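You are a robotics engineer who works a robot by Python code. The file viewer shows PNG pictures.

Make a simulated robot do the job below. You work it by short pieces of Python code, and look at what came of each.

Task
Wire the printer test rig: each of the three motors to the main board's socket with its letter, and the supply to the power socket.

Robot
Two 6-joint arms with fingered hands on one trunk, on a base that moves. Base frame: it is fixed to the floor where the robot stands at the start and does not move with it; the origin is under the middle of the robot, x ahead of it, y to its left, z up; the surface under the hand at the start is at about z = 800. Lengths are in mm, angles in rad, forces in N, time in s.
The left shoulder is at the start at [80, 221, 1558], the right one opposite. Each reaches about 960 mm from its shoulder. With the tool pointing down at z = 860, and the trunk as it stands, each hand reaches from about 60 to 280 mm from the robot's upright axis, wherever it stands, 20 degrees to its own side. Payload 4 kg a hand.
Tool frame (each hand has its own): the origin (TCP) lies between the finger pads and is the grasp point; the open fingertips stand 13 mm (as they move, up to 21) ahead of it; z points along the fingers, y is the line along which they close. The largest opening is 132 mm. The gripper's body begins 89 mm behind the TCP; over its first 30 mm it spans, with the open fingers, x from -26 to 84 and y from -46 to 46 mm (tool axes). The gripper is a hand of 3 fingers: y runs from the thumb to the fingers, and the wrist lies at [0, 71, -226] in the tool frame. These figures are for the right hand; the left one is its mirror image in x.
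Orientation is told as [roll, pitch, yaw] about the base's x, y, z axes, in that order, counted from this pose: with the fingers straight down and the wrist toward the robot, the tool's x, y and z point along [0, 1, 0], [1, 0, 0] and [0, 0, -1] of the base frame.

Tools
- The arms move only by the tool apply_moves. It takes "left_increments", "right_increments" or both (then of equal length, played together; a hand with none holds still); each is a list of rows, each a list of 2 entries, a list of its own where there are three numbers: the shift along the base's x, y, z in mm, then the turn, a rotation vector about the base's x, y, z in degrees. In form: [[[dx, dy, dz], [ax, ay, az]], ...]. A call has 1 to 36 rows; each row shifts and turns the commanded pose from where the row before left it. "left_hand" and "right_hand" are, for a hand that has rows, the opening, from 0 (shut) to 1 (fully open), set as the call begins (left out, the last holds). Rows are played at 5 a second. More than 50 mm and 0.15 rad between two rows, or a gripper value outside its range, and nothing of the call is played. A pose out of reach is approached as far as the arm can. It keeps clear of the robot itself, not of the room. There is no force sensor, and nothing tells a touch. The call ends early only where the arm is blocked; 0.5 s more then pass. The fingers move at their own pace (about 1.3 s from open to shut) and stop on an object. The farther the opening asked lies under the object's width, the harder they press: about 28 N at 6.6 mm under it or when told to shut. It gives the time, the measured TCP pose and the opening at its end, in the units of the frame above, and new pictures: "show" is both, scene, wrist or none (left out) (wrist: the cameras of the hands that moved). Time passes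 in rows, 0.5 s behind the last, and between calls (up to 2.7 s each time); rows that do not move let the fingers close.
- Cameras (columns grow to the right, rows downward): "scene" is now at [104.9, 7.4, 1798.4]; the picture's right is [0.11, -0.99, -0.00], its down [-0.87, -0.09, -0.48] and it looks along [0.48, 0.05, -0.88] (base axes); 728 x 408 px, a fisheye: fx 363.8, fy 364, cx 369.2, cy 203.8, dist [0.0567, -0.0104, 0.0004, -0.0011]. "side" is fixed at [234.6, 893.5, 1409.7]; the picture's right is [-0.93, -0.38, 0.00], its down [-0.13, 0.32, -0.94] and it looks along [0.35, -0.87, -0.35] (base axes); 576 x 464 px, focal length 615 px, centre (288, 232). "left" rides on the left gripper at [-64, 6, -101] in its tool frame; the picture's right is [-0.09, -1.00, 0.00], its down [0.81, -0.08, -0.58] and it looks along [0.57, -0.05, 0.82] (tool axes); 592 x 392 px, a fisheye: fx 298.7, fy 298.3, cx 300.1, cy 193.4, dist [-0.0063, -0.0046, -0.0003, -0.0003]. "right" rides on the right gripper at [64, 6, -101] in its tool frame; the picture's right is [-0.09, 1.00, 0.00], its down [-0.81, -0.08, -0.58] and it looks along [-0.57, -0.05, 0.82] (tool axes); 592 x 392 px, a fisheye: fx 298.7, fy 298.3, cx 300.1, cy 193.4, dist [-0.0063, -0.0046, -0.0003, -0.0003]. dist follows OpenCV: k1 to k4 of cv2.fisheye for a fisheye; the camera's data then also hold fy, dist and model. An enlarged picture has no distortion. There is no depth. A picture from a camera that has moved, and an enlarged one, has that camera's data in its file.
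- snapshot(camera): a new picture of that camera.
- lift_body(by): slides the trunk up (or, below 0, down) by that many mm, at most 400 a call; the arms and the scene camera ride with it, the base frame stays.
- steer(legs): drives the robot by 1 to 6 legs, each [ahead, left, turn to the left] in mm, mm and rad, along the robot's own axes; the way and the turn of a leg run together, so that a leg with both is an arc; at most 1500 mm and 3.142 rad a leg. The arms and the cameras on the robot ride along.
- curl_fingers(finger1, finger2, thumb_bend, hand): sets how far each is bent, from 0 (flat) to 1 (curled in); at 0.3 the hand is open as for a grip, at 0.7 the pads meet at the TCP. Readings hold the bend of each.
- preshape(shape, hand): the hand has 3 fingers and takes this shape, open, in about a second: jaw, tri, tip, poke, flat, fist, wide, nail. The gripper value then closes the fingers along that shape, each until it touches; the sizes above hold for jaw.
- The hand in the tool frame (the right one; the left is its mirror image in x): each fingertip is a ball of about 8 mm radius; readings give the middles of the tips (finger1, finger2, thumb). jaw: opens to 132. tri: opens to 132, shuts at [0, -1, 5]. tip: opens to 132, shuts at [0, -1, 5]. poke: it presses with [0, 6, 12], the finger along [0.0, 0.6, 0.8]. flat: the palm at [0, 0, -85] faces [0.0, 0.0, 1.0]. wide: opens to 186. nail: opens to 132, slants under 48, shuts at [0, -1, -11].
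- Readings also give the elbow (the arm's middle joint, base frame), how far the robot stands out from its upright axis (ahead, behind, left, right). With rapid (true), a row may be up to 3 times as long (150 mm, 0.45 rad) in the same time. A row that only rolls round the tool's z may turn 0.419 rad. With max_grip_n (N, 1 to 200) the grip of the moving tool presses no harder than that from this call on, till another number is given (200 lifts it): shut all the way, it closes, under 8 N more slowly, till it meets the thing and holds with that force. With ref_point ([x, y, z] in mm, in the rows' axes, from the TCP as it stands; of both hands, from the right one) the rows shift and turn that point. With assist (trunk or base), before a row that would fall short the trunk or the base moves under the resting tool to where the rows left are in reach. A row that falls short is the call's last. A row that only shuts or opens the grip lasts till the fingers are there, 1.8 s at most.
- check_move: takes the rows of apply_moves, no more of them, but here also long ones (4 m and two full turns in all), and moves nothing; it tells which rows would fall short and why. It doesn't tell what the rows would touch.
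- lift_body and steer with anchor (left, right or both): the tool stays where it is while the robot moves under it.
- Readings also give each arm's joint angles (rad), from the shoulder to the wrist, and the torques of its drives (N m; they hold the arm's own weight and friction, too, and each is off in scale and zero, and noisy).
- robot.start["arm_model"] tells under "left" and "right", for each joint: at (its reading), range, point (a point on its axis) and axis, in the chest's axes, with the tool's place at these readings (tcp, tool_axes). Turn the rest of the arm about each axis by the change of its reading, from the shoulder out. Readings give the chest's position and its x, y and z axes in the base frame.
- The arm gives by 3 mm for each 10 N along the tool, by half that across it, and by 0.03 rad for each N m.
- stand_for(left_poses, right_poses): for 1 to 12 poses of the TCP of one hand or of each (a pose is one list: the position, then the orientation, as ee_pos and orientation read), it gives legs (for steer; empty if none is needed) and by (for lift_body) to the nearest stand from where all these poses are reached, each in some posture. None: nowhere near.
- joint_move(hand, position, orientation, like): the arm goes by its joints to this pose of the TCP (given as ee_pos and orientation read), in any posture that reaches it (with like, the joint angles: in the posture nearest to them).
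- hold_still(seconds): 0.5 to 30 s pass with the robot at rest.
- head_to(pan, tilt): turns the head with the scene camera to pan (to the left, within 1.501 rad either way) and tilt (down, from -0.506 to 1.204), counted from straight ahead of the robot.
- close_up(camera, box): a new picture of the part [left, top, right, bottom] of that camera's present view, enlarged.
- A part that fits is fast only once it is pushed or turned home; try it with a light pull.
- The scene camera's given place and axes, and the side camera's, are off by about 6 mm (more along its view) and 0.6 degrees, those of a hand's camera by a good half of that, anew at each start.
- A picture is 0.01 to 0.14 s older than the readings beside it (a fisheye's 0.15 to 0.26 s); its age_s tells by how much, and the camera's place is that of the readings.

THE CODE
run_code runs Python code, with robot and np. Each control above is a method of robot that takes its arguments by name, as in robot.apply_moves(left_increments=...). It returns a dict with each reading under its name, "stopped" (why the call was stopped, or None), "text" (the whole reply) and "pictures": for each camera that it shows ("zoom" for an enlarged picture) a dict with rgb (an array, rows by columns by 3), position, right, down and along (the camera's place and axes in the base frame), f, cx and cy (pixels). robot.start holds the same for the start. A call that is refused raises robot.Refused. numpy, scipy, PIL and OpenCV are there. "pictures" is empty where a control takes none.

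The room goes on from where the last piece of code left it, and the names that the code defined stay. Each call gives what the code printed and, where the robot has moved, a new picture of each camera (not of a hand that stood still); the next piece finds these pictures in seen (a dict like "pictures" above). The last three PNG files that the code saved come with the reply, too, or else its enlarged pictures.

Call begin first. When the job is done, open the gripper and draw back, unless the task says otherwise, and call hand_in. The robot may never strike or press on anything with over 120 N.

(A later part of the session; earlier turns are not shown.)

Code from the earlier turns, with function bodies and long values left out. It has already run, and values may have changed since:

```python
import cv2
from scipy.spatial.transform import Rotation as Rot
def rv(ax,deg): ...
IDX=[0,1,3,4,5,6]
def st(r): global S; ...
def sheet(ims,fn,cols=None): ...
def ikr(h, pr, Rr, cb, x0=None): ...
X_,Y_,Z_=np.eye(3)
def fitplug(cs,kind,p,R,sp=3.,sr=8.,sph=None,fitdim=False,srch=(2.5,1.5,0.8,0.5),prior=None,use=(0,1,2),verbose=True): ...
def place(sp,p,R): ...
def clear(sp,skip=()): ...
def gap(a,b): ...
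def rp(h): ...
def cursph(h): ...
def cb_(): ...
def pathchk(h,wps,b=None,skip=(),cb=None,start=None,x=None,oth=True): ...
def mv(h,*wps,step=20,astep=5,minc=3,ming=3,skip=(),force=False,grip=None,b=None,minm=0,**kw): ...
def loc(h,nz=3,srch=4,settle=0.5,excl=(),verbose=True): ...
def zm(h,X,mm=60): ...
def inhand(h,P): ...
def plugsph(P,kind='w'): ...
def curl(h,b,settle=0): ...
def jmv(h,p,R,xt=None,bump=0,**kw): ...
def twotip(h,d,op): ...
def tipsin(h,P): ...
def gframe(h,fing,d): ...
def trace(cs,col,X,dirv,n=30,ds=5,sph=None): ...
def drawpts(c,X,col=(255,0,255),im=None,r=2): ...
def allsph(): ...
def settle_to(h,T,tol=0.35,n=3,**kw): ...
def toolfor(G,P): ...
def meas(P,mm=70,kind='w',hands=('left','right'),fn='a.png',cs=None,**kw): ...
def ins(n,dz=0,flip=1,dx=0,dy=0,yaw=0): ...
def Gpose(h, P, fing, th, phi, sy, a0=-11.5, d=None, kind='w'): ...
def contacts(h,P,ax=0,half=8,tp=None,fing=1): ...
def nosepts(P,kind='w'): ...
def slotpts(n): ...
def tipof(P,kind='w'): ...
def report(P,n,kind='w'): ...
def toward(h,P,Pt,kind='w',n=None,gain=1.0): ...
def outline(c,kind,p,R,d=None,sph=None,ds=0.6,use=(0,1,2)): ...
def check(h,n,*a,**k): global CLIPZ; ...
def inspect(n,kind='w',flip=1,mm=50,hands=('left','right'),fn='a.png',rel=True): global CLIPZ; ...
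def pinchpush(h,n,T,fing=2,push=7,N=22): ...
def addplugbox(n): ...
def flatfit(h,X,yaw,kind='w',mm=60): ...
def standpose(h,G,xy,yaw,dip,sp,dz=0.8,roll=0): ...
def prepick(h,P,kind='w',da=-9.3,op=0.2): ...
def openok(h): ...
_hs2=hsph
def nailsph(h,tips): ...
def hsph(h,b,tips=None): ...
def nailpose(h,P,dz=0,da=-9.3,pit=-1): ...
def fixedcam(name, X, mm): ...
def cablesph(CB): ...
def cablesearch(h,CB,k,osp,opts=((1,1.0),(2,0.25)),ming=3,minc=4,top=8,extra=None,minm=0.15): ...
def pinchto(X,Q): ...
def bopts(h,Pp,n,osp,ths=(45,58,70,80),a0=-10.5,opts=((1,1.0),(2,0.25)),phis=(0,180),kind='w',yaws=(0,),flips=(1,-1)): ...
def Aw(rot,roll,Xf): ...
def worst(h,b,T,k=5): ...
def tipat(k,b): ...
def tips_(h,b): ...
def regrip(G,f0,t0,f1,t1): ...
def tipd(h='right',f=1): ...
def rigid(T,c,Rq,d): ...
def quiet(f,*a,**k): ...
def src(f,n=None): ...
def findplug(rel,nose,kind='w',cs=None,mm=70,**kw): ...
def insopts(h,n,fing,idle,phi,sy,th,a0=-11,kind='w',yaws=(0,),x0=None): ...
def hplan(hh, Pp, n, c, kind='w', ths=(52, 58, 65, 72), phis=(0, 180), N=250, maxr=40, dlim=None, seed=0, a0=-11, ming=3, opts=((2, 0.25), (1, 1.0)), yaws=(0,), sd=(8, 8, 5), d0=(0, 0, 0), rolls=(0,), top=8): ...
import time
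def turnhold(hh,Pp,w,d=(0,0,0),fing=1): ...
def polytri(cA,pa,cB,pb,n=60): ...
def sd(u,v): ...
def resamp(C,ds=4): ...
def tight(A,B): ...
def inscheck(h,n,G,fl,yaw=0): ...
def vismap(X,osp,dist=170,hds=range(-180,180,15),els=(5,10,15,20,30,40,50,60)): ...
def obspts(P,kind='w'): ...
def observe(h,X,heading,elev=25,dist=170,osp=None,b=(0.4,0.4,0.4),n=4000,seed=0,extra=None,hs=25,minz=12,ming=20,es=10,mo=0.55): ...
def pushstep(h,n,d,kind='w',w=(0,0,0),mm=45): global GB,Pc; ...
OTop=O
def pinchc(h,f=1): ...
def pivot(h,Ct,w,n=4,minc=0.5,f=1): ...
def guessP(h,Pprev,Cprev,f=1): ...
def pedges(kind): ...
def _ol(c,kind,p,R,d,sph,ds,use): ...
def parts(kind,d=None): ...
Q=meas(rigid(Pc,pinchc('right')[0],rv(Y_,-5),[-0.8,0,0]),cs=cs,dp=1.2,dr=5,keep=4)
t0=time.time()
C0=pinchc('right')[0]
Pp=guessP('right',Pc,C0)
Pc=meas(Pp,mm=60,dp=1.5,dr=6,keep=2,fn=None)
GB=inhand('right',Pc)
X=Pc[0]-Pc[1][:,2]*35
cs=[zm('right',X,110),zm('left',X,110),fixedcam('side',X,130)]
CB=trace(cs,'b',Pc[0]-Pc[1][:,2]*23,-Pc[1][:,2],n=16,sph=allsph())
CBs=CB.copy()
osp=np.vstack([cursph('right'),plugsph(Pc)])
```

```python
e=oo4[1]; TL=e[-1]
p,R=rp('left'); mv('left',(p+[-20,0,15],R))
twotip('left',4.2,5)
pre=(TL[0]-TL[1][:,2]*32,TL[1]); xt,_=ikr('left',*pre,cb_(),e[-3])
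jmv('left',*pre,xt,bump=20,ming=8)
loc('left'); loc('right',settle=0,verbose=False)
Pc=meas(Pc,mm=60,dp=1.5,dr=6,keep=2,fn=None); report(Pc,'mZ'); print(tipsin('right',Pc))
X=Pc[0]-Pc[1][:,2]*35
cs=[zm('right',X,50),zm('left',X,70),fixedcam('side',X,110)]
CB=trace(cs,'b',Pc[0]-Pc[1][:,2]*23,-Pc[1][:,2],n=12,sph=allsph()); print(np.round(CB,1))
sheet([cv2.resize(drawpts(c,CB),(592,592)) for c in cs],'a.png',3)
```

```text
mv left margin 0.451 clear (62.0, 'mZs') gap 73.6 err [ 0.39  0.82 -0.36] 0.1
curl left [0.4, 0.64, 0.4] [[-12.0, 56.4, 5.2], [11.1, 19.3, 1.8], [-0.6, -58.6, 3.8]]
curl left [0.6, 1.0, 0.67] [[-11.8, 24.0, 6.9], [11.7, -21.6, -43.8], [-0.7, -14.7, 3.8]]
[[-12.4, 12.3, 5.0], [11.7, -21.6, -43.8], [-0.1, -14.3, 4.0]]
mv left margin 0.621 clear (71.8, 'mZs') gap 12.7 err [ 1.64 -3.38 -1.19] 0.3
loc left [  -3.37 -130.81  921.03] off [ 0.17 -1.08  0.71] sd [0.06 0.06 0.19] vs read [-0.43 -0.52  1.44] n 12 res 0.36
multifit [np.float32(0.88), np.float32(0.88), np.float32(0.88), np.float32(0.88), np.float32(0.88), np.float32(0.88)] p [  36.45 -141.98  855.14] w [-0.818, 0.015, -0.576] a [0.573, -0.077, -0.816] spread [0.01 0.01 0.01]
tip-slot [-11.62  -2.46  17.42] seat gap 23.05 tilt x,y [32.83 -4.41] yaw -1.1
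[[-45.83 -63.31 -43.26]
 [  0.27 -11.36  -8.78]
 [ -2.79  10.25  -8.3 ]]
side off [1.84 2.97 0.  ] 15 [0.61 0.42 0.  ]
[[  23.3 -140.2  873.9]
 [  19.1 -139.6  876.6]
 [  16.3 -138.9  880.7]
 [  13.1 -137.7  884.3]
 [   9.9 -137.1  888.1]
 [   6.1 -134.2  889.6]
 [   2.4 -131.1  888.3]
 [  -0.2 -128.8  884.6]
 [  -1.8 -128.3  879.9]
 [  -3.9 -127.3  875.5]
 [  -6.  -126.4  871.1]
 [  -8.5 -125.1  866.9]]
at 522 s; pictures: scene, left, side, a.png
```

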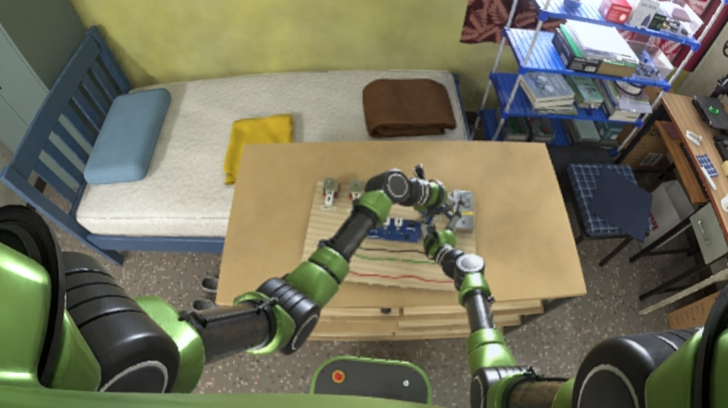

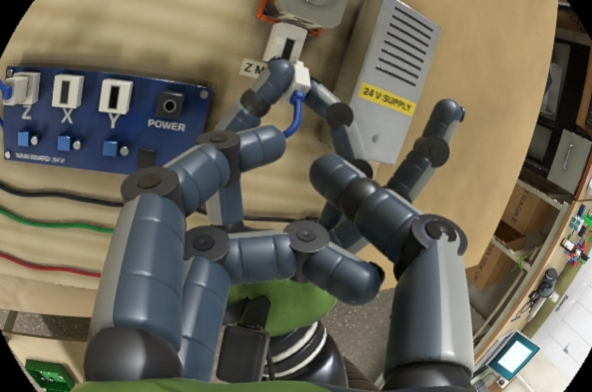

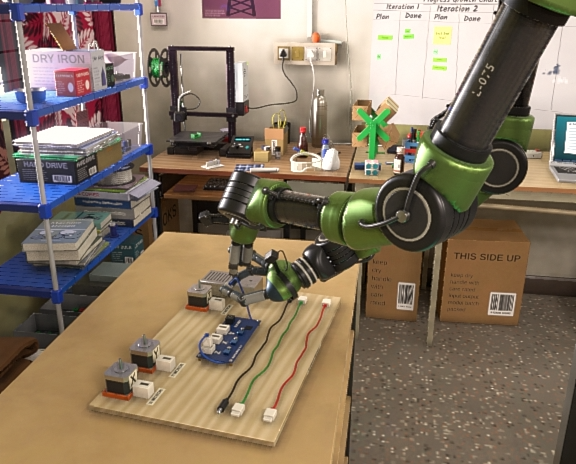

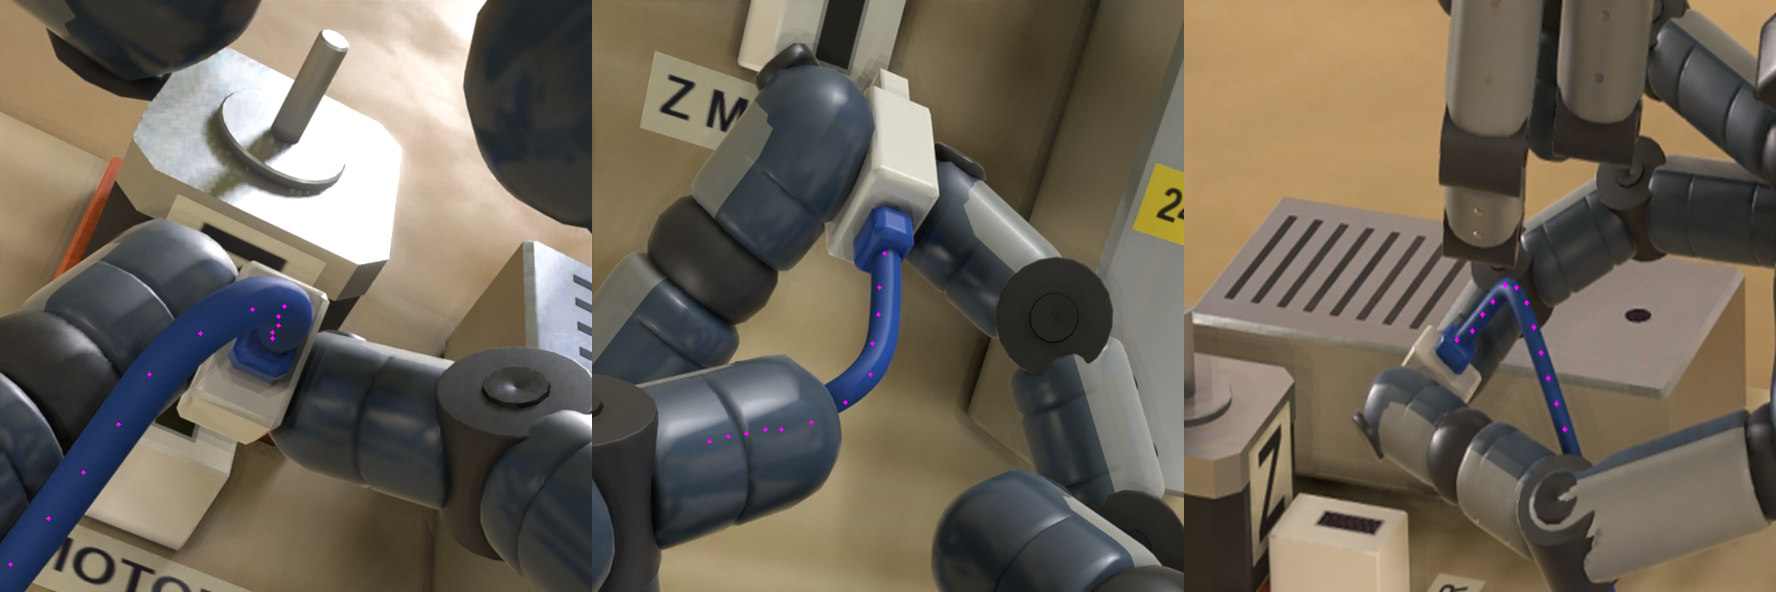

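```python
TL=(TL[0]+np.array([9.3,-136.8,887.4])-CBs[4],TL[1])
mv('left',(TL[0]-TL[1][:,2]*10,TL[1]),step=6,ming=2); loc('left',verbose=False)
settle_to('left',TL,tol=0.5,n=2)
m_=gframe('left',1,4.2)[0]; p,R=rp('left'); print('pinch centre',p+R@m_, gap(cursph('left'),cursph('right')))
loc('right',settle=0,verbose=False)
ims=[drawpts(c,np.vstack([CB[:7]])) for c in [zm('right',CB[4],40),zm('left',CB[4],50)]]
curl('left',[0.75,None,0.74],0.7); print(tipd('left',0))
loc('left',settle=0,verbose=False)
ims+=[c['rgb'] for c in [zm('right',CB[4],40),zm('left',CB[4],50)]]
sheet(ims,'a.png',2)
```

```text
mv left margin 0.799 clear (56.8, 'bP') gap 13.6 err [-1.95  0.41 -1.56] 0.3
settled left [-0.04 -0.58 -0.22]
pinch centre [   9.34 -136.22  887.62] 5.234962692099833
curl left [0.71, 1.0, 0.73] [[-12.2, 7.7, 2.9], [11.7, -21.6, -43.8], [-0.4, -7.3, 2.7]]
19.1
at 528 s; pictures: scene, left, side, a.png
```

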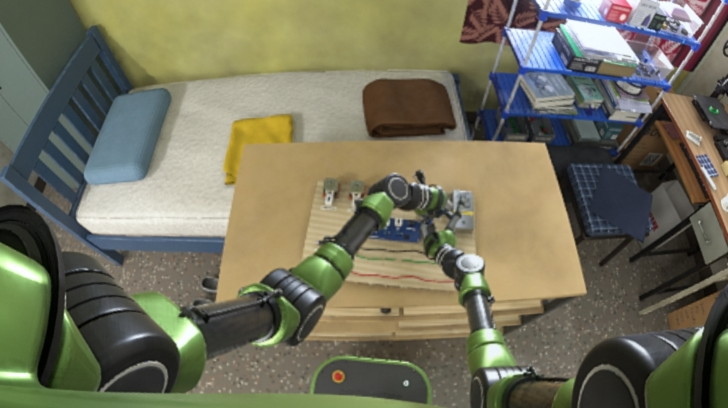

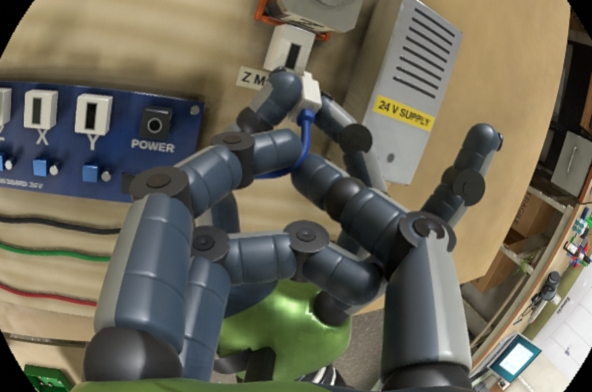

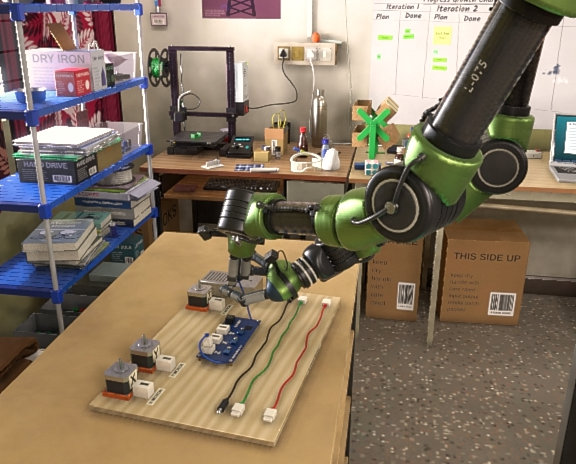

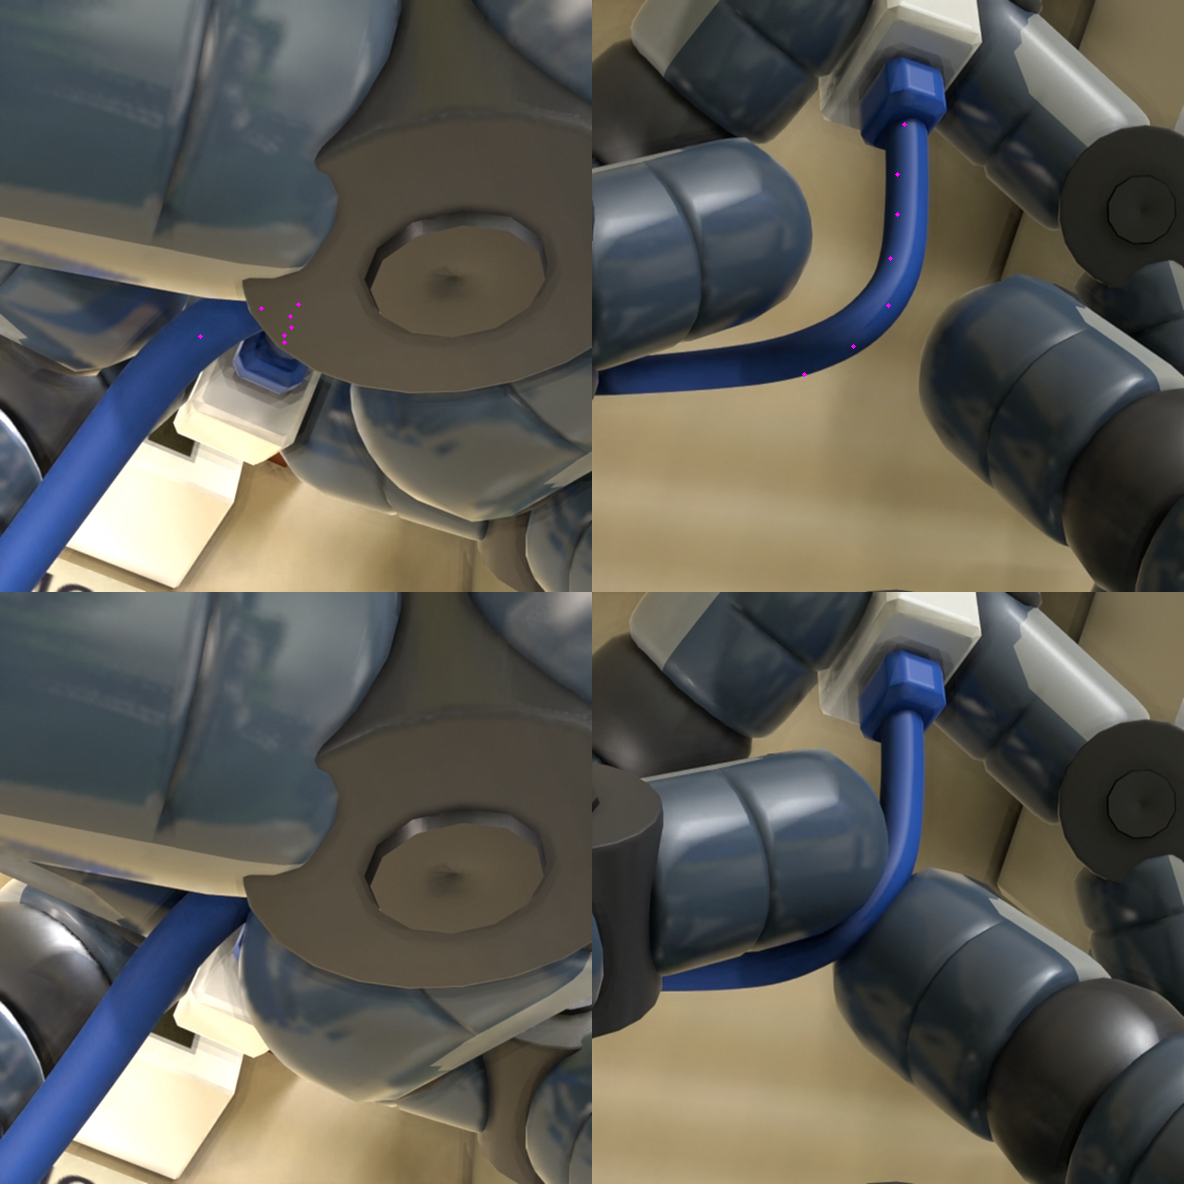

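```python
st(robot.hold_still(seconds=0.5)); print(tipd('left',0),S['left_fingertips'])
L=cursph('left'); p,R=rp('right')
print('open gap',tight(place(_hs2('right',[0.25,0.66,0.64]),p,R),L))
curl('right',[None,0.66,0.64],0.8)
loc('right',settle=0,verbose=False); loc('left',settle=0,verbose=False)
X=Pc[0]-Pc[1][:,2]*9
cs=[zm('left',X,60),zm('right',X,50),fixedcam('side',X,110)]
P=meas(Pc,cs=cs,dp=2,dr=8,keep=2,fn=None); sheet([cv2.resize(i,(592,592)) for i in meas.ims],'a.png',3); print(tipsin('right',P),tipd('left',0))
for th in [50,55,60,65]:
    T=Gpose('right',P,2,th,180,1,a0=-12.3,d=7)[:2]; q=place(_hs2('right',[0.25,0.66,0.65]),*T); print(th,T[0],T[1][:,2],clear(q),round(gap(q,L),1),ikr('right',*T,cb_(),np.array(S['right_joint angles'])[IDX]))
```

```text
19.1 [[-12.2, 7.7, 2.9], [11.7, -21.6, -43.8], [-0.4, -7.3, 2.7]]
open gap (np.float64(12.7), np.int64(71), array([  22.92, -121.36,  858.55,    9.35]), np.int64(85), array([  16.47, -130.05,  880.33,    2.3 ]))
curl right [0.25, 0.66, 0.64] [[12.1, 78.9, 3.3], [-12.1, 15.1, 5.1], [-0.6, -19.0, 4.3]]
side off [1.9  3.07 0.  ] 15 [0.61 0.43 0.  ]
multifit [np.float32(0.87), np.float32(0.86), np.float32(0.86), np.float32(0.86), np.float32(0.86), np.float32(0.86)] p [  36.45 -141.01  855.46] w [-0.798, 0.187, -0.573] a [0.57, -0.072, -0.818] spread [0.01 0.03 0.02]
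[[-55.85 -55.3  -43.35]
 [ -9.86 -19.06  -8.42]
 [  3.79  14.4   -7.12]] 16.3
50 [  25.87 -136.6   871.35] [ 0.97 -0.23 -0.09] (4.7, 'bP') 8.0 (array([-0.28, -0.01,  1.  ,  2.53, -0.22, -1.38]), np.float64(0.32969485308193924))
55 [  25.4  -136.48  870.96] [ 0.97 -0.24 -0.  ] (0.8, 'bP') 8.7 (array([-0.29,  0.03,  0.87,  2.86, -0.35, -1.74]), np.float64(0.004941471727153868))
60 [  24.97 -136.38  870.54] [ 0.97 -0.24  0.08] (-2.7, 'bP') 9.1 (array([-0.29,  0.1 ,  0.69,  2.86, -0.53, -1.91]), np.float64(-0.3920238504308462))
65 [  24.57 -136.28  870.07] [ 0.95 -0.24  0.17] (-6.5, 'rig') 9.4 (array([-0.3 ,  0.24,  0.36,  2.86, -0.79, -2.03]), np.float64(-0.6453701276366671))
at 530 s; pictures: scene, right, side, a.png
```

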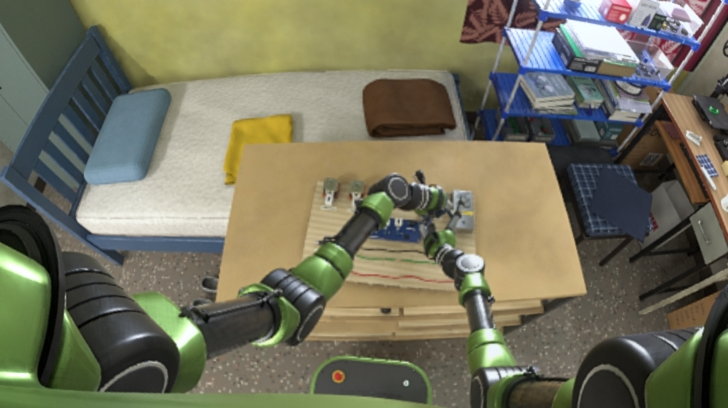

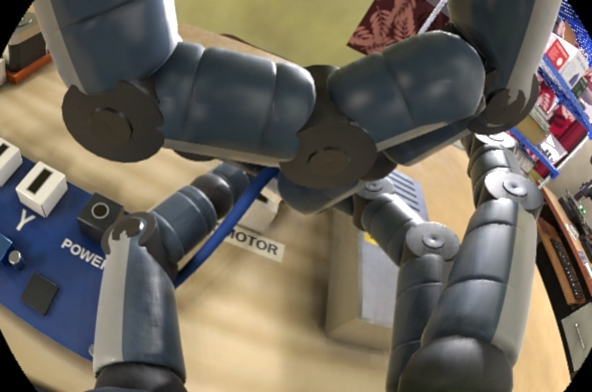

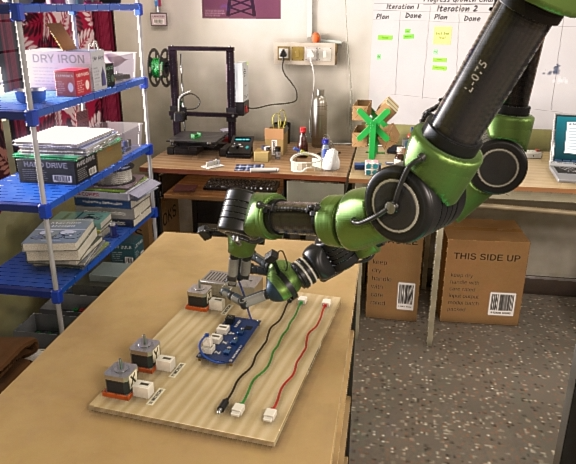

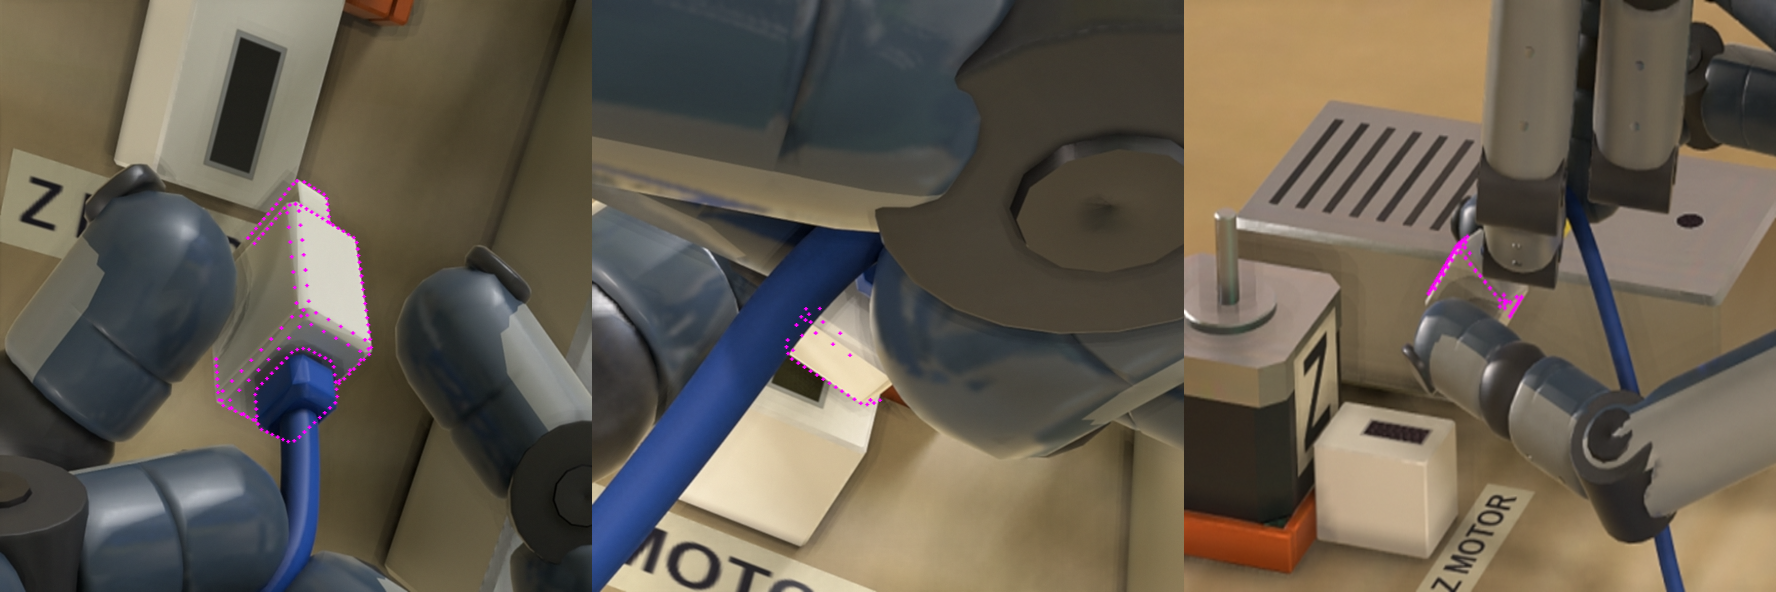

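```python
print(S['left_fingertips'])
Pr=(P[0],rv(P[1][:,2],-7)@P[1])
T=Gpose('right',Pr,2,52,180,1,a0=-12.3,d=7)[:2]
mv('right',T,step=3,astep=3,minc=3,ming=3); loc('right',verbose=True); settle_to('right',T,tol=0.5,n=1)
loc('left',settle=0,verbose=False)
cs=[zm('left',X,60),zm('right',X,50),fixedcam('side',X,110)]
P=meas(P,cs=cs,dp=1.5,dr=6,keep=2,fn=None); sheet([cv2.resize(i,(592,592)) for i in meas.ims],'a.png',3); print(tipsin('right',P),tipd('left',0)); print(contacts('right',P,ax=1,half=5,fing=2))
```

```text
[[-11.1, 5.4, 3.1], [11.7, -21.6, -43.8], [0.5, -6.0, 3.2]]
mv right margin 0.659 clear (3.0, 'bP') gap 9.5 err [-1.46 -0.18 -0.09] 0.5
loc right [  25.05 -136.16  872.37] off [-0.2  -0.43  1.62] sd [0.17 0.17 0.29] vs read [0.91 0.29 1.48] n 6 res 0.22
settled right [0.47 0.76 0.49]
side off [1.9  3.05 0.  ] 15 [0.62 0.43 0.  ]
multifit [np.float32(0.84), np.float32(0.84), np.float32(0.83), np.float32(0.83), np.float32(0.83), np.float32(0.83)] p [  36.45 -140.03  856.02] w [-0.763, 0.359, -0.538] a [0.564, -0.036, -0.825] spread [0.03 0.1  0.31]
[[-46.44 -45.51 -61.35]
 [ -5.76 -16.59 -14.89]
 [  8.72  15.59  -7.01]] 16.3
[[ -2.74 -12.3  -11.94   9.08]
 [  7.09  13.3   -8.59 -15.78]]
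at 534 s; pictures: scene, right, side, a.png
```

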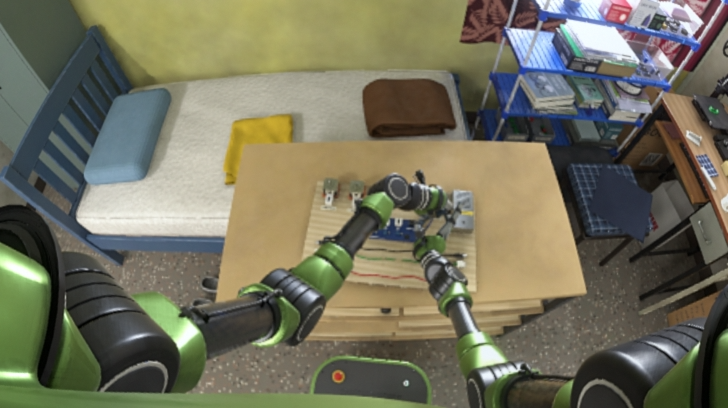

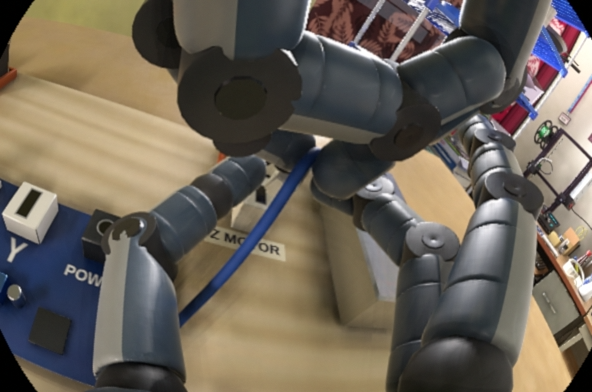

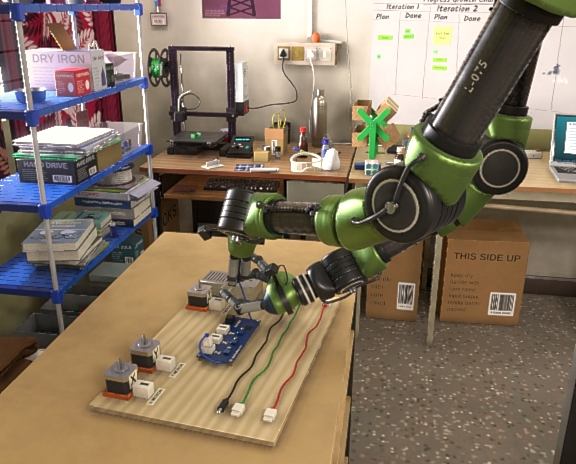

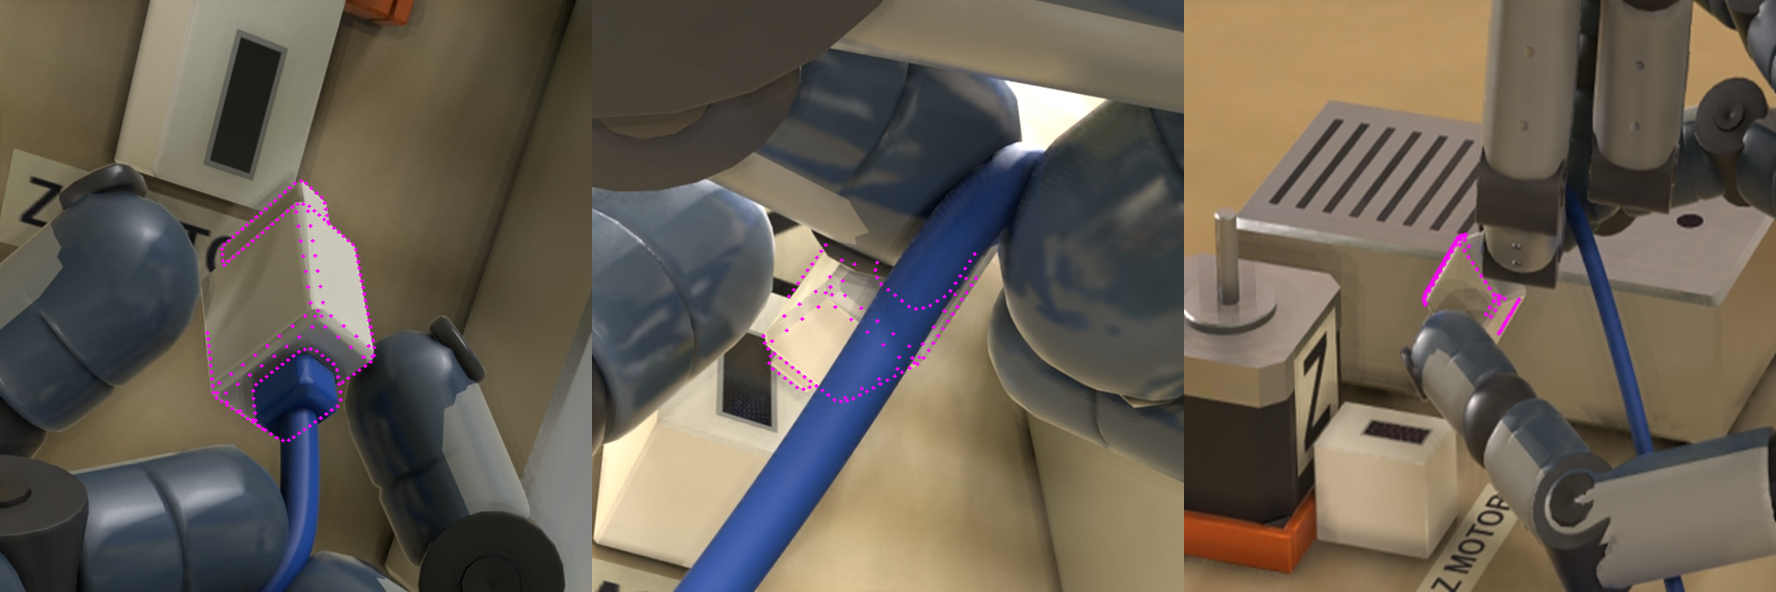

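```python
L=cursph('left'); best=None
for th in [52,50,48,46,44]:
    for ro in [-8,-11,-14]:
        T=Gpose('right',(P[0],rv(P[1][:,2],ro+3)@P[1]),2,th,180,1,a0=-12.3,d=7)[:2]; q=place(_hs2('right',[0.25,0.66,0.65]),*T)
        print(th,ro,clear(q),round(gap(q,L),1),ikr('right',*T,cb_(),np.array(S['right_joint angles'])[IDX]))
```

```text
52 -8 (7.8, 'bP') 6.6 (array([-0.31,  0.01,  0.95,  2.86, -0.28, -1.66]), np.float64(-0.12811610355488243))
52 -11 (6.4, 'bP') 9.0 (array([-0.28,  0.  ,  0.96,  2.69, -0.28, -1.5 ]), np.float64(0.1716819532726186))
52 -14 (5.3, 'bP') 9.3 (array([-0.25, -0.01,  0.97,  2.48, -0.29, -1.34]), np.float64(0.38463535029267604))
50 -8 (9.4, 'bP') 3.4 (array([-0.3 , -0.01,  1.  ,  2.77, -0.22, -1.51]), np.float64(0.08807745096934472))
50 -11 (8.0, 'bP') 5.8 (array([-0.28, -0.01,  1.01,  2.52, -0.23, -1.31]), np.float64(0.3416363323260727))
50 -14 (7.0, 'bP') 8.1 (array([-0.25, -0.02,  1.02,  2.29, -0.25, -1.14]), np.float64(0.5710338247880031))
48 -8 (11.1, 'bP') 0.2 (array([-0.3 , -0.02,  1.04,  2.56, -0.18, -1.29]), np.float64(0.30016156734009813))
48 -11 (9.6, 'bP') 2.5 (array([-0.27, -0.03,  1.05,  2.28, -0.2 , -1.06]), np.float64(0.5790228407148965))
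48 -14 (8.6, 'bP') 4.9 (array([-0.24, -0.03,  1.06,  2.06, -0.23, -0.89]), np.float64(0.761058016470213))
46 -8 (12.8, 'bP') -3.1 (array([-0.29, -0.03,  1.08,  2.24, -0.15, -0.95]), np.float64(0.619165384018951))
46 -11 (11.3, 'bP') -0.6 (array([-0.26, -0.04,  1.09,  1.98, -0.18, -0.74]), np.float64(0.7913451527327555))
46 -14 (10.3, 'bP') 1.7 (array([-0.24, -0.04,  1.1 ,  1.79, -0.22, -0.61]), np.float64(0.7994998904419706))
44 -8 (14.4, 'bP') -6.1 (array([-0.28, -0.04,  1.12,  1.83, -0.14, -0.52]), np.float64(0.8195698778306293))
44 -11 (13.0, 'bP') -3.8 (array([-0.26, -0.04,  1.13,  1.65, -0.18, -0.4 ]), np.float64(0.8273926684802697))
44 -14 (12.0, 'bP') -1.5 (array([-0.23, -0.05,  1.13,  1.53, -0.23, -0.34]), np.float64(0.8349860353725906))
at 534 s; pictures: none, as the robot has not moved
```

```python
T=Gpose('right',(P[0],rv(P[1][:,2],-9)@P[1]),2,51,180,1,a0=-12.8,d=7)[:2]; T=(T[0]+T[1][:,1]*1.5,T[1])
mv('right',T,step=3,astep=3,minc=3,ming=3); loc('right',verbose=False,nz=2); settle_to('right',T,tol=0.6,n=1,nz=2)
print(contacts('right',P,ax=1,half=5,fing=2))
curl('right',[None,0.76,0.69],0); curl('right',[None,None,0.73],0.5); print(tipd())
loc('right',settle=0,verbose=False); loc('left',settle=0,verbose=False)
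cs=[zm('left',X,60),zm('right',X,50),fixedcam('side',X,110)]
P=meas((P[0],rv(P[1][:,2],-6)@P[1]),cs=cs,dp=2,dr=7,keep=3,fn=None); sheet([cv2.resize(i,(592,592)) for i in meas.ims],'a.png',3); print(tipsin('right',P),tipd('left',0))
GB=inhand('right',P); inscheck('right','mZ',GB,1)
```

```text
mv right margin 0.348 clear (4.8, 'bP') gap 8.5 err [-1.02  0.99 -1.49] 0.4
settled right [-1.45  0.01 -1.5 ]
[[ -4.67 -12.3  -14.2   10.03]
 [  0.66  13.3  -12.55 -13.23]]
curl right [0.25, 0.71, 0.69] [[12.1, 78.9, 3.3], [-11.7, 8.3, 2.0], [-0.1, -9.8, 2.9]]
curl right [0.25, 0.68, 0.7] [[12.1, 78.9, 3.3], [-13.0, 11.9, 3.0], [0.5, -5.3, 2.7]]
21.9
side off [1.82 3.08 0.  ] 14 [0.53 0.44 0.  ]
multifit [np.float32(0.86), np.float32(0.86), np.float32(0.85), np.float32(0.79), np.float32(0.61), np.float32(0.59)] p [  35.07 -143.08  858.99] w [-0.789, 0.222, -0.573] a [0.596, 0.049, -0.802] spread [0.02 0.05 0.1 ]
[[-36.02 -49.57 -61.48]
 [ -0.8  -10.05 -13.91]
 [ -1.68  10.86 -12.45]] 16.3
ins mZ [  53.35 -133.19  848.93] z [ 0.77 -0.09 -0.64] [(90, (3.0, 'mZ')), (74, (3.4, 'mZ')), (73, (4.7, 'mZ'))] (array([-0.14,  0.11,  1.2 ,  0.52, -0.89,  0.65]), np.float64(0.9002906069753192))
at 540 s; pictures: scene, right, side, a.png
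```

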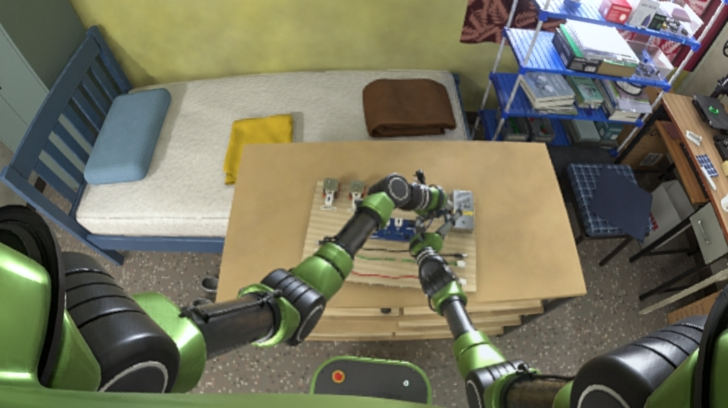

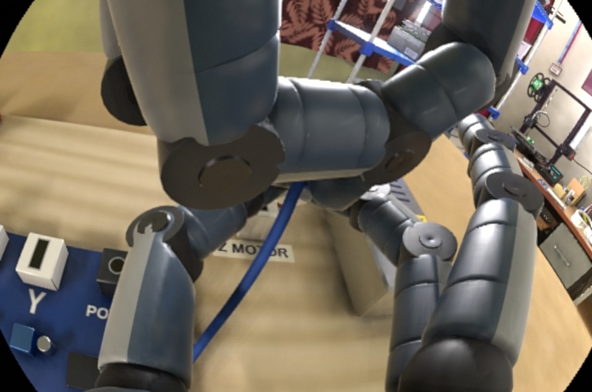

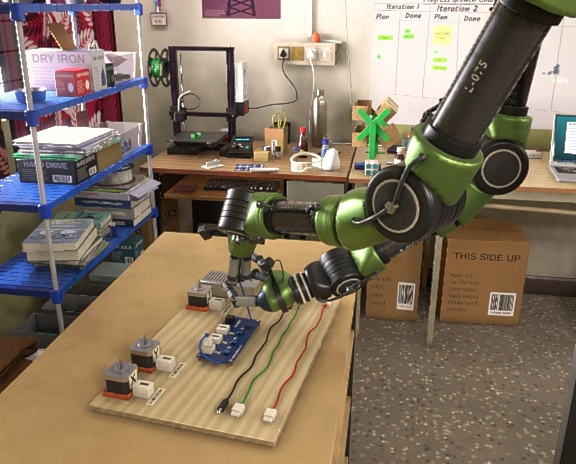

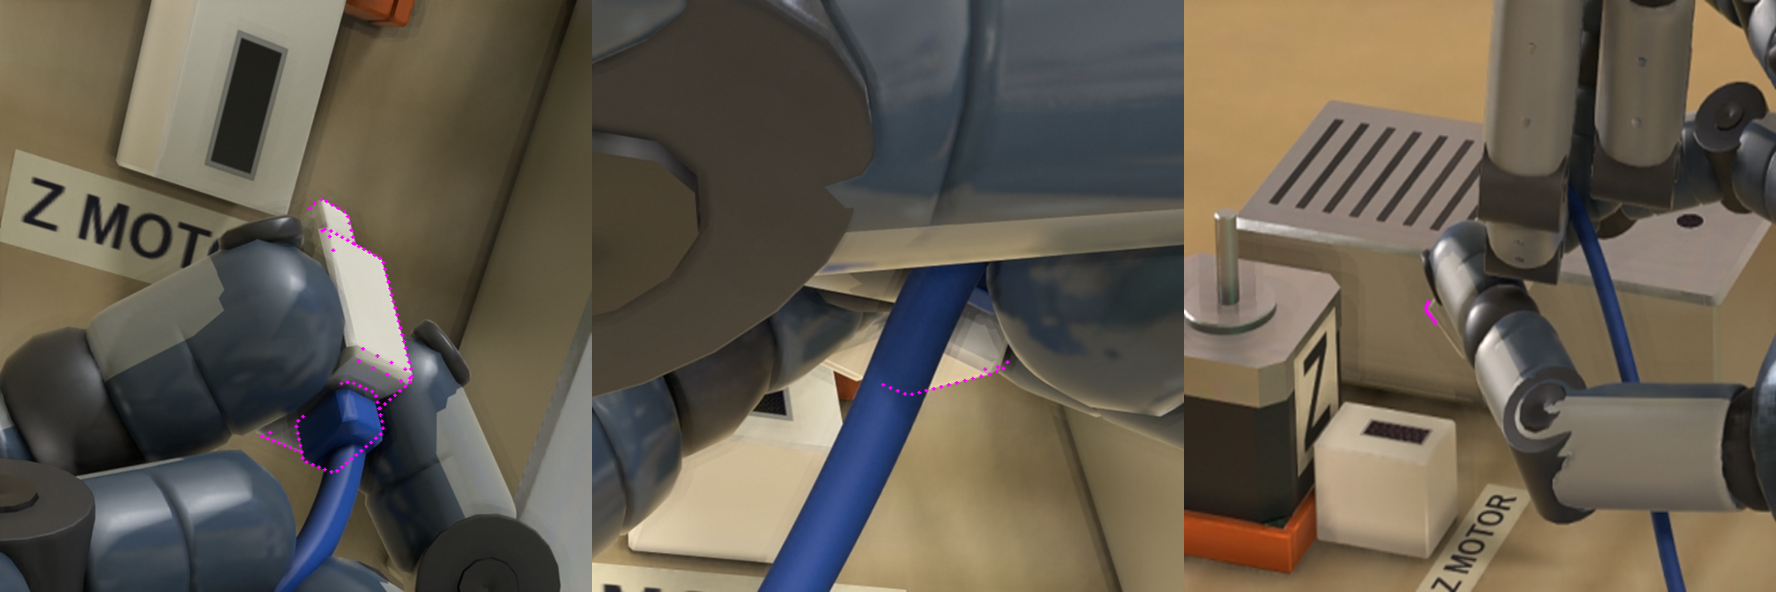

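```python
p,R=rp('left'); Rr=cursph('right')
L=place(_hs2('left',[0.66,1,0.67]),p,R); print('open gap',tight(L,Rr))
dv=np.array([0.15,0.3,1]); dv/=np.linalg.norm(dv); print([round(gap(L+np.r_[dv*k,0],Rr),1) for k in [0,3,6,10,15,20,30,45]])
curl('left',[0.66,None,0.67],0.5)
mv('left',(p+dv*15,R),(p+dv*55+[25,10,0],R),step=8,ming=0)
curl('left',[0.4,0.4,0.4],0)
jmv('left',*OTop,bump=15,minc=15,ming=10)
loc('left',verbose=False); loc('right',settle=0,verbose=False)
Pc=meas(P,mm=50,dp=1.5,dr=6,keep=2); GB=inhand('right',Pc); report(Pc,'mZ'); print(tipsin('right',Pc)); inscheck('right','mZ',GB,1)
```

```text
open gap (np.float64(-1.5), np.int64(85), array([  14.98, -124.13,  876.02,    2.3 ]), np.int64(71), array([  20.99, -121.55,  868.04,    9.47]))
[-1.5, 0.5, 2.9, 6.3, 10.8, 12.9, 16.2, 21.0]
curl left [0.68, 1.0, 0.67] [[-12.1, 12.0, 4.3], [11.7, -21.6, -43.8], [0.3, -14.4, 3.7]]
mv left margin 0.78 clear (56.1, 'mZ') gap 5.4 err [-1.92 -0.47 -2.98] 0.1
curl left [0.46, 0.82, 0.4] [[-11.6, 46.7, 8.0], [11.9, -3.5, -18.5], [0.4, -56.6, 4.9]]
mv left margin 0.298 clear (59.8, 'mZs') gap 46.3 err [-0.27  0.48  0.49] 0.2
multifit [np.float32(0.85), np.float32(0.85), np.float32(0.85), np.float32(0.85), np.float32(0.85), np.float32(0.85)] p [  34.64 -143.7   859.69] w [-0.786, 0.218, -0.578] a [0.607, 0.097, -0.789] spread [0.07 0.01 0.03]
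tip-slot [-13.2   -2.98  22.16] seat gap 27.6 tilt x,y [34.76  5.57] yaw -15.5
[[-35.7  -46.26 -63.22]
 [ -1.65 -10.31 -14.08]
 [ -2.05  10.15 -12.53]]
ins mZ [  53.05 -132.04  848.06] z [ 0.76 -0.13 -0.64] [(90, (3.1, 'mZ')), (74, (3.4, 'mZ')), (73, (4.4, 'mZ'))] (array([-0.17,  0.11,  1.2 ,  0.44, -0.88,  0.71]), np.float64(0.9016013344244023))
at 547 s; pictures: scene, left, side, a.png
```

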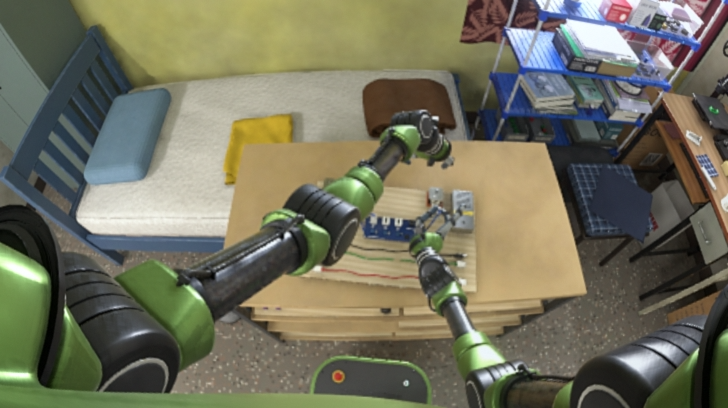

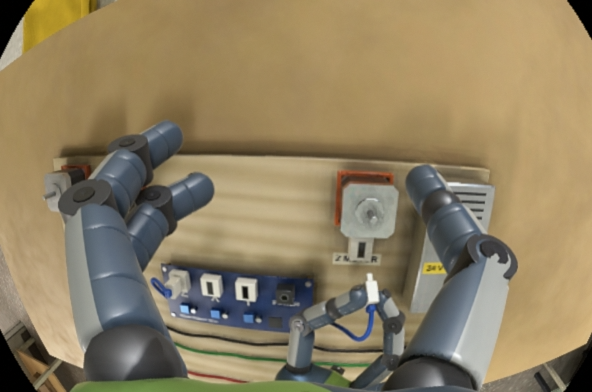

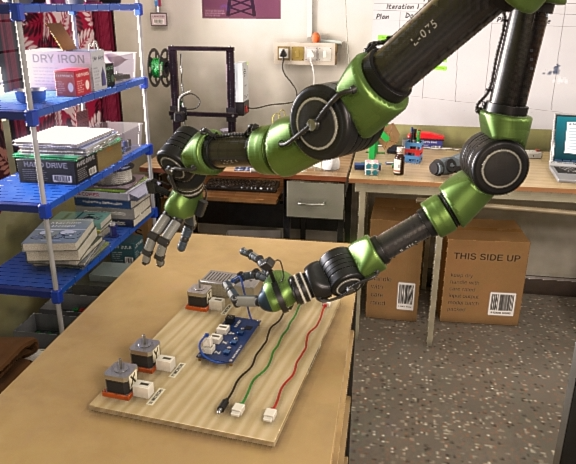

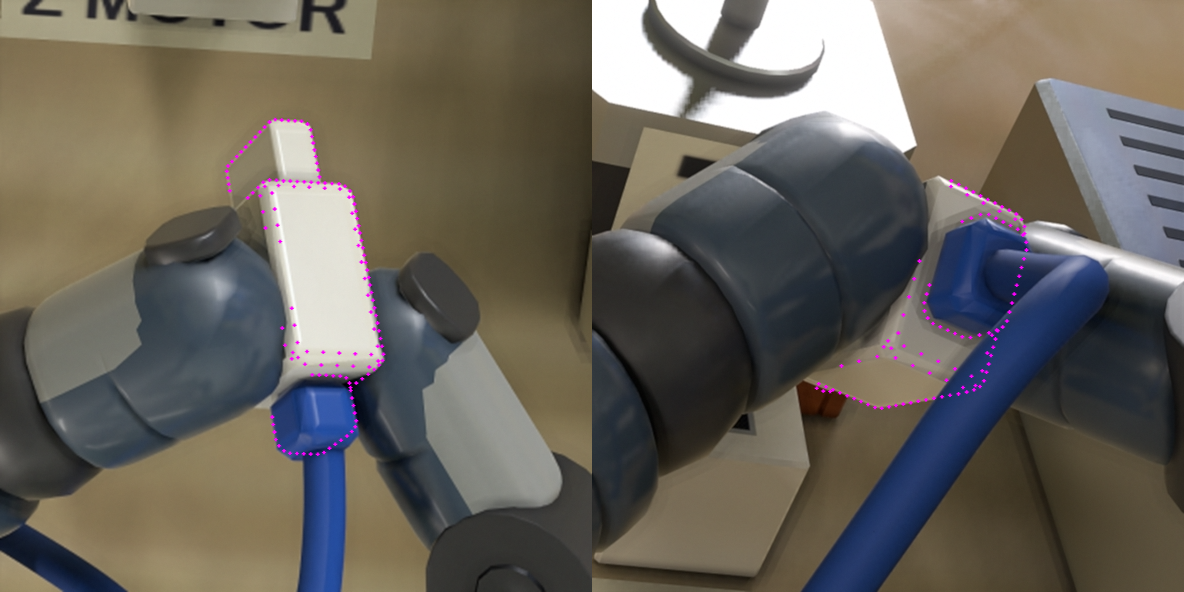

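```python
def overbend(h,n,G,fl,axis,ang,dz=15,dz2=10.5,yaw=0,f=1,minc=2):
    t=np.array(S[h+'_fingertips']); mt=(t[f]+t[2])/2
    T1=toolfor(G,ins(n,dz,fl,yaw=yaw)); C=T1[0]+T1[1]@mt; T2=rigid(T1,C,rv(axis,ang),0); T3=toolfor(G,ins(n,dz2,fl,yaw=yaw))
    return T1,T2,T3
T1,T2,T3=overbend('right','mZ',GB,1,Y_,22)
p,R=rp('right'); Tm=((p+T1[0])/2+[0,0,2],Rot.from_rotvec(Rot.from_matrix(T1[1]@R.T).as_rotvec()*0.6).as_matrix()@R)
print(pathchk('right',[Tm,T1,T2,T1,T3]))
mv('right',Tm,T1,T2,T1,T3,step=7,astep=5,minc=2)
Pc=check('right','mZ',mm=45,dp=1.5,dr=5); GB=inhand('right',Pc); print(S['time'] if 'time' in S else '')
Pc=check('right','mZ',mm=45,dp=0.7,dr=3); GB=inhand('right',Pc); print(S['time'] if 'time' in S else '',tipsin('right',Pc))
```

```text
(0.662, (8.9, 'mZm'), 21.4, array([-0.17,  0.1 ,  1.25,  0.43, -0.91,  0.72]))
mv right margin 0.662 clear (8.9, 'mZm') gap 21.4 err [-0.88 -0.34 -0.47] 0.3
multifit [np.float32(0.8), np.float32(0.8), np.float32(0.8), np.float32(0.8), np.float32(0.8), np.float32(0.8)] p [  52.24 -139.46  842.21] w [-0.997, -0.024, -0.072] a [0.072, 0.024, -0.997] spread [0.01 0.01 0.01]
tip-slot [0.71 0.75 3.24] seat gap 10.12 tilt x,y [4.1  1.38] yaw 1.4
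in hand [-0.72 -0.17 -1.03] [-1.49 -4.09 -1.23]

multifit [np.float32(0.81), np.float32(0.81), np.float32(0.81), np.float32(0.81), np.float32(0.81), np.float32(0.81)] p [  52.17 -140.09  842.19] w [-0.997, -0.031, -0.067] a [0.066, 0.022, -0.998] spread [0.01 0.02 0.03]
tip-slot [0.6  0.11 3.22] seat gap 10.1 tilt x,y [3.8  1.26] yaw 1.8
in hand [ 0.   -0.06  0.01] [ 0.11  0.3  -0.4 ]
 [[-37.75 -45.6  -60.89]
 [ -1.22 -10.01 -13.85]
 [ -1.97  10.21 -12.13]]
at 553 s; pictures: scene, right, side, a.png
```

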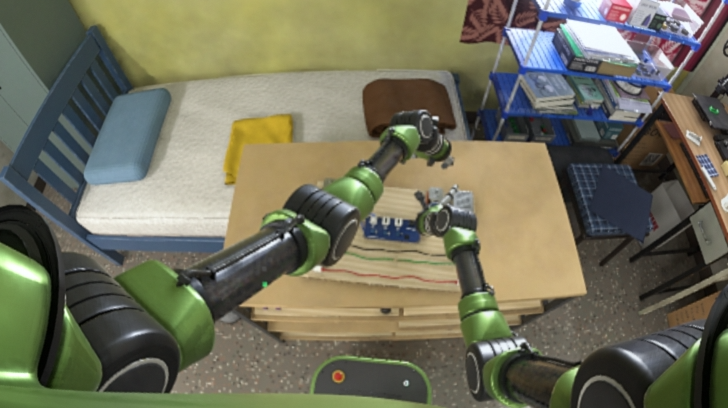

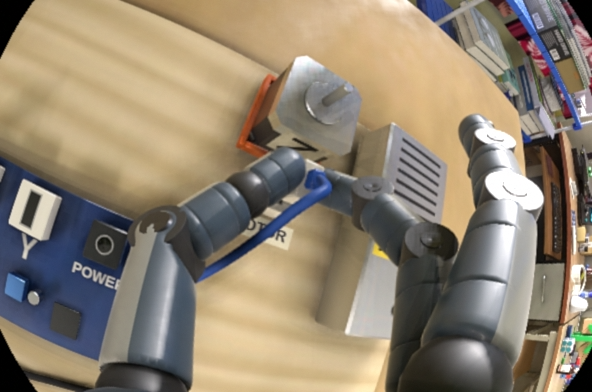

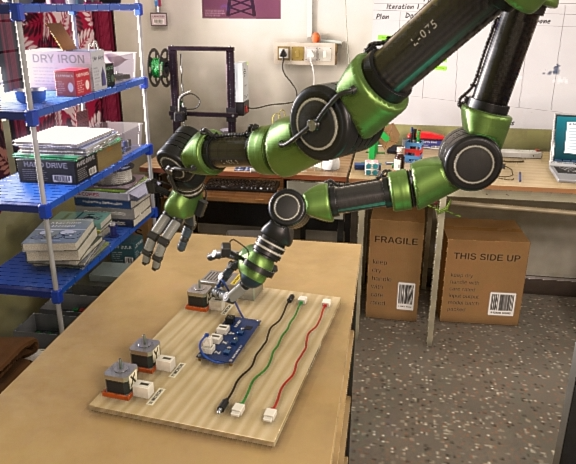

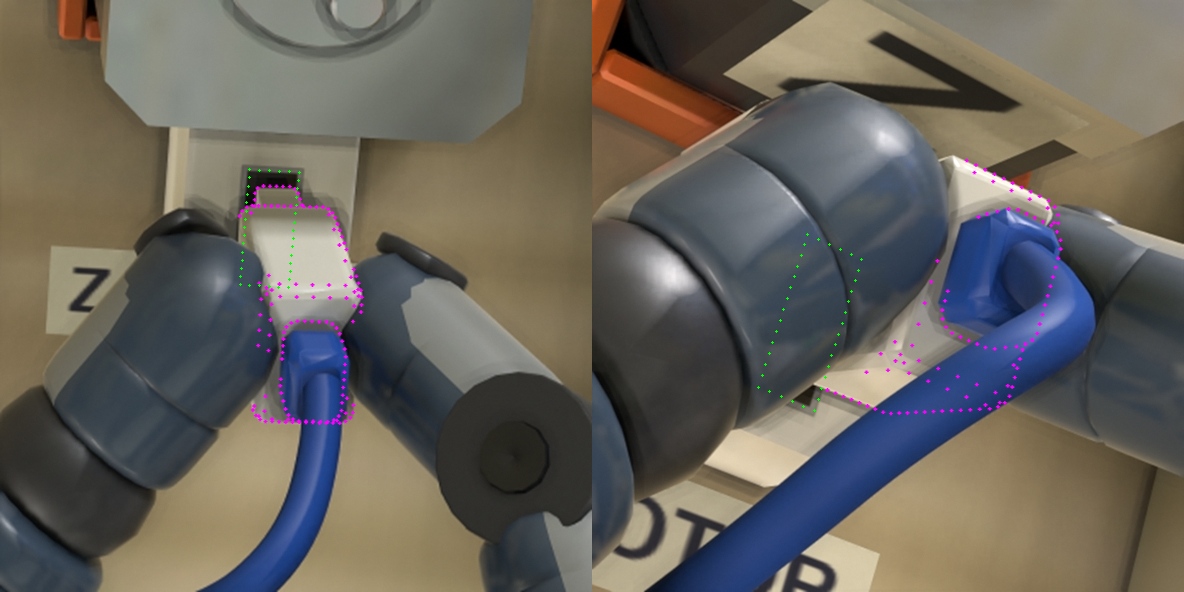

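```python
toward('right',Pc,ins('mZ',8.4,1))
Pc=check('right','mZ',mm=45); GB=inhand('right',Pc); q0=np.array(S['right_joint torques']); print(rp('right')[0],pinchc('right')[0])
```

```text
nudge [ 1.12  0.33 -1.94] [-1.2   3.83 -1.82]
multifit [np.float32(0.81), np.float32(0.81), np.float32(0.81), np.float32(0.8), np.float32(0.8), np.float32(0.8)] p [  51.71 -140.08  840.34] w [-1.0, 0.014, -0.007] a [0.007, 0.002, -1.0] spread [0.01 0.   0.02]
tip-slot [-0.26 -0.02  1.35] seat gap 8.25 tilt x,y [0.42 0.09] yaw -0.8
in hand [-0.09  0.08 -0.02] [ 0.   -0.37  0.6 ]
[  53.17 -131.62  855.03] [  53.24 -140.05  853.33]
at 555 s; pictures: scene, right, side, a.png
```

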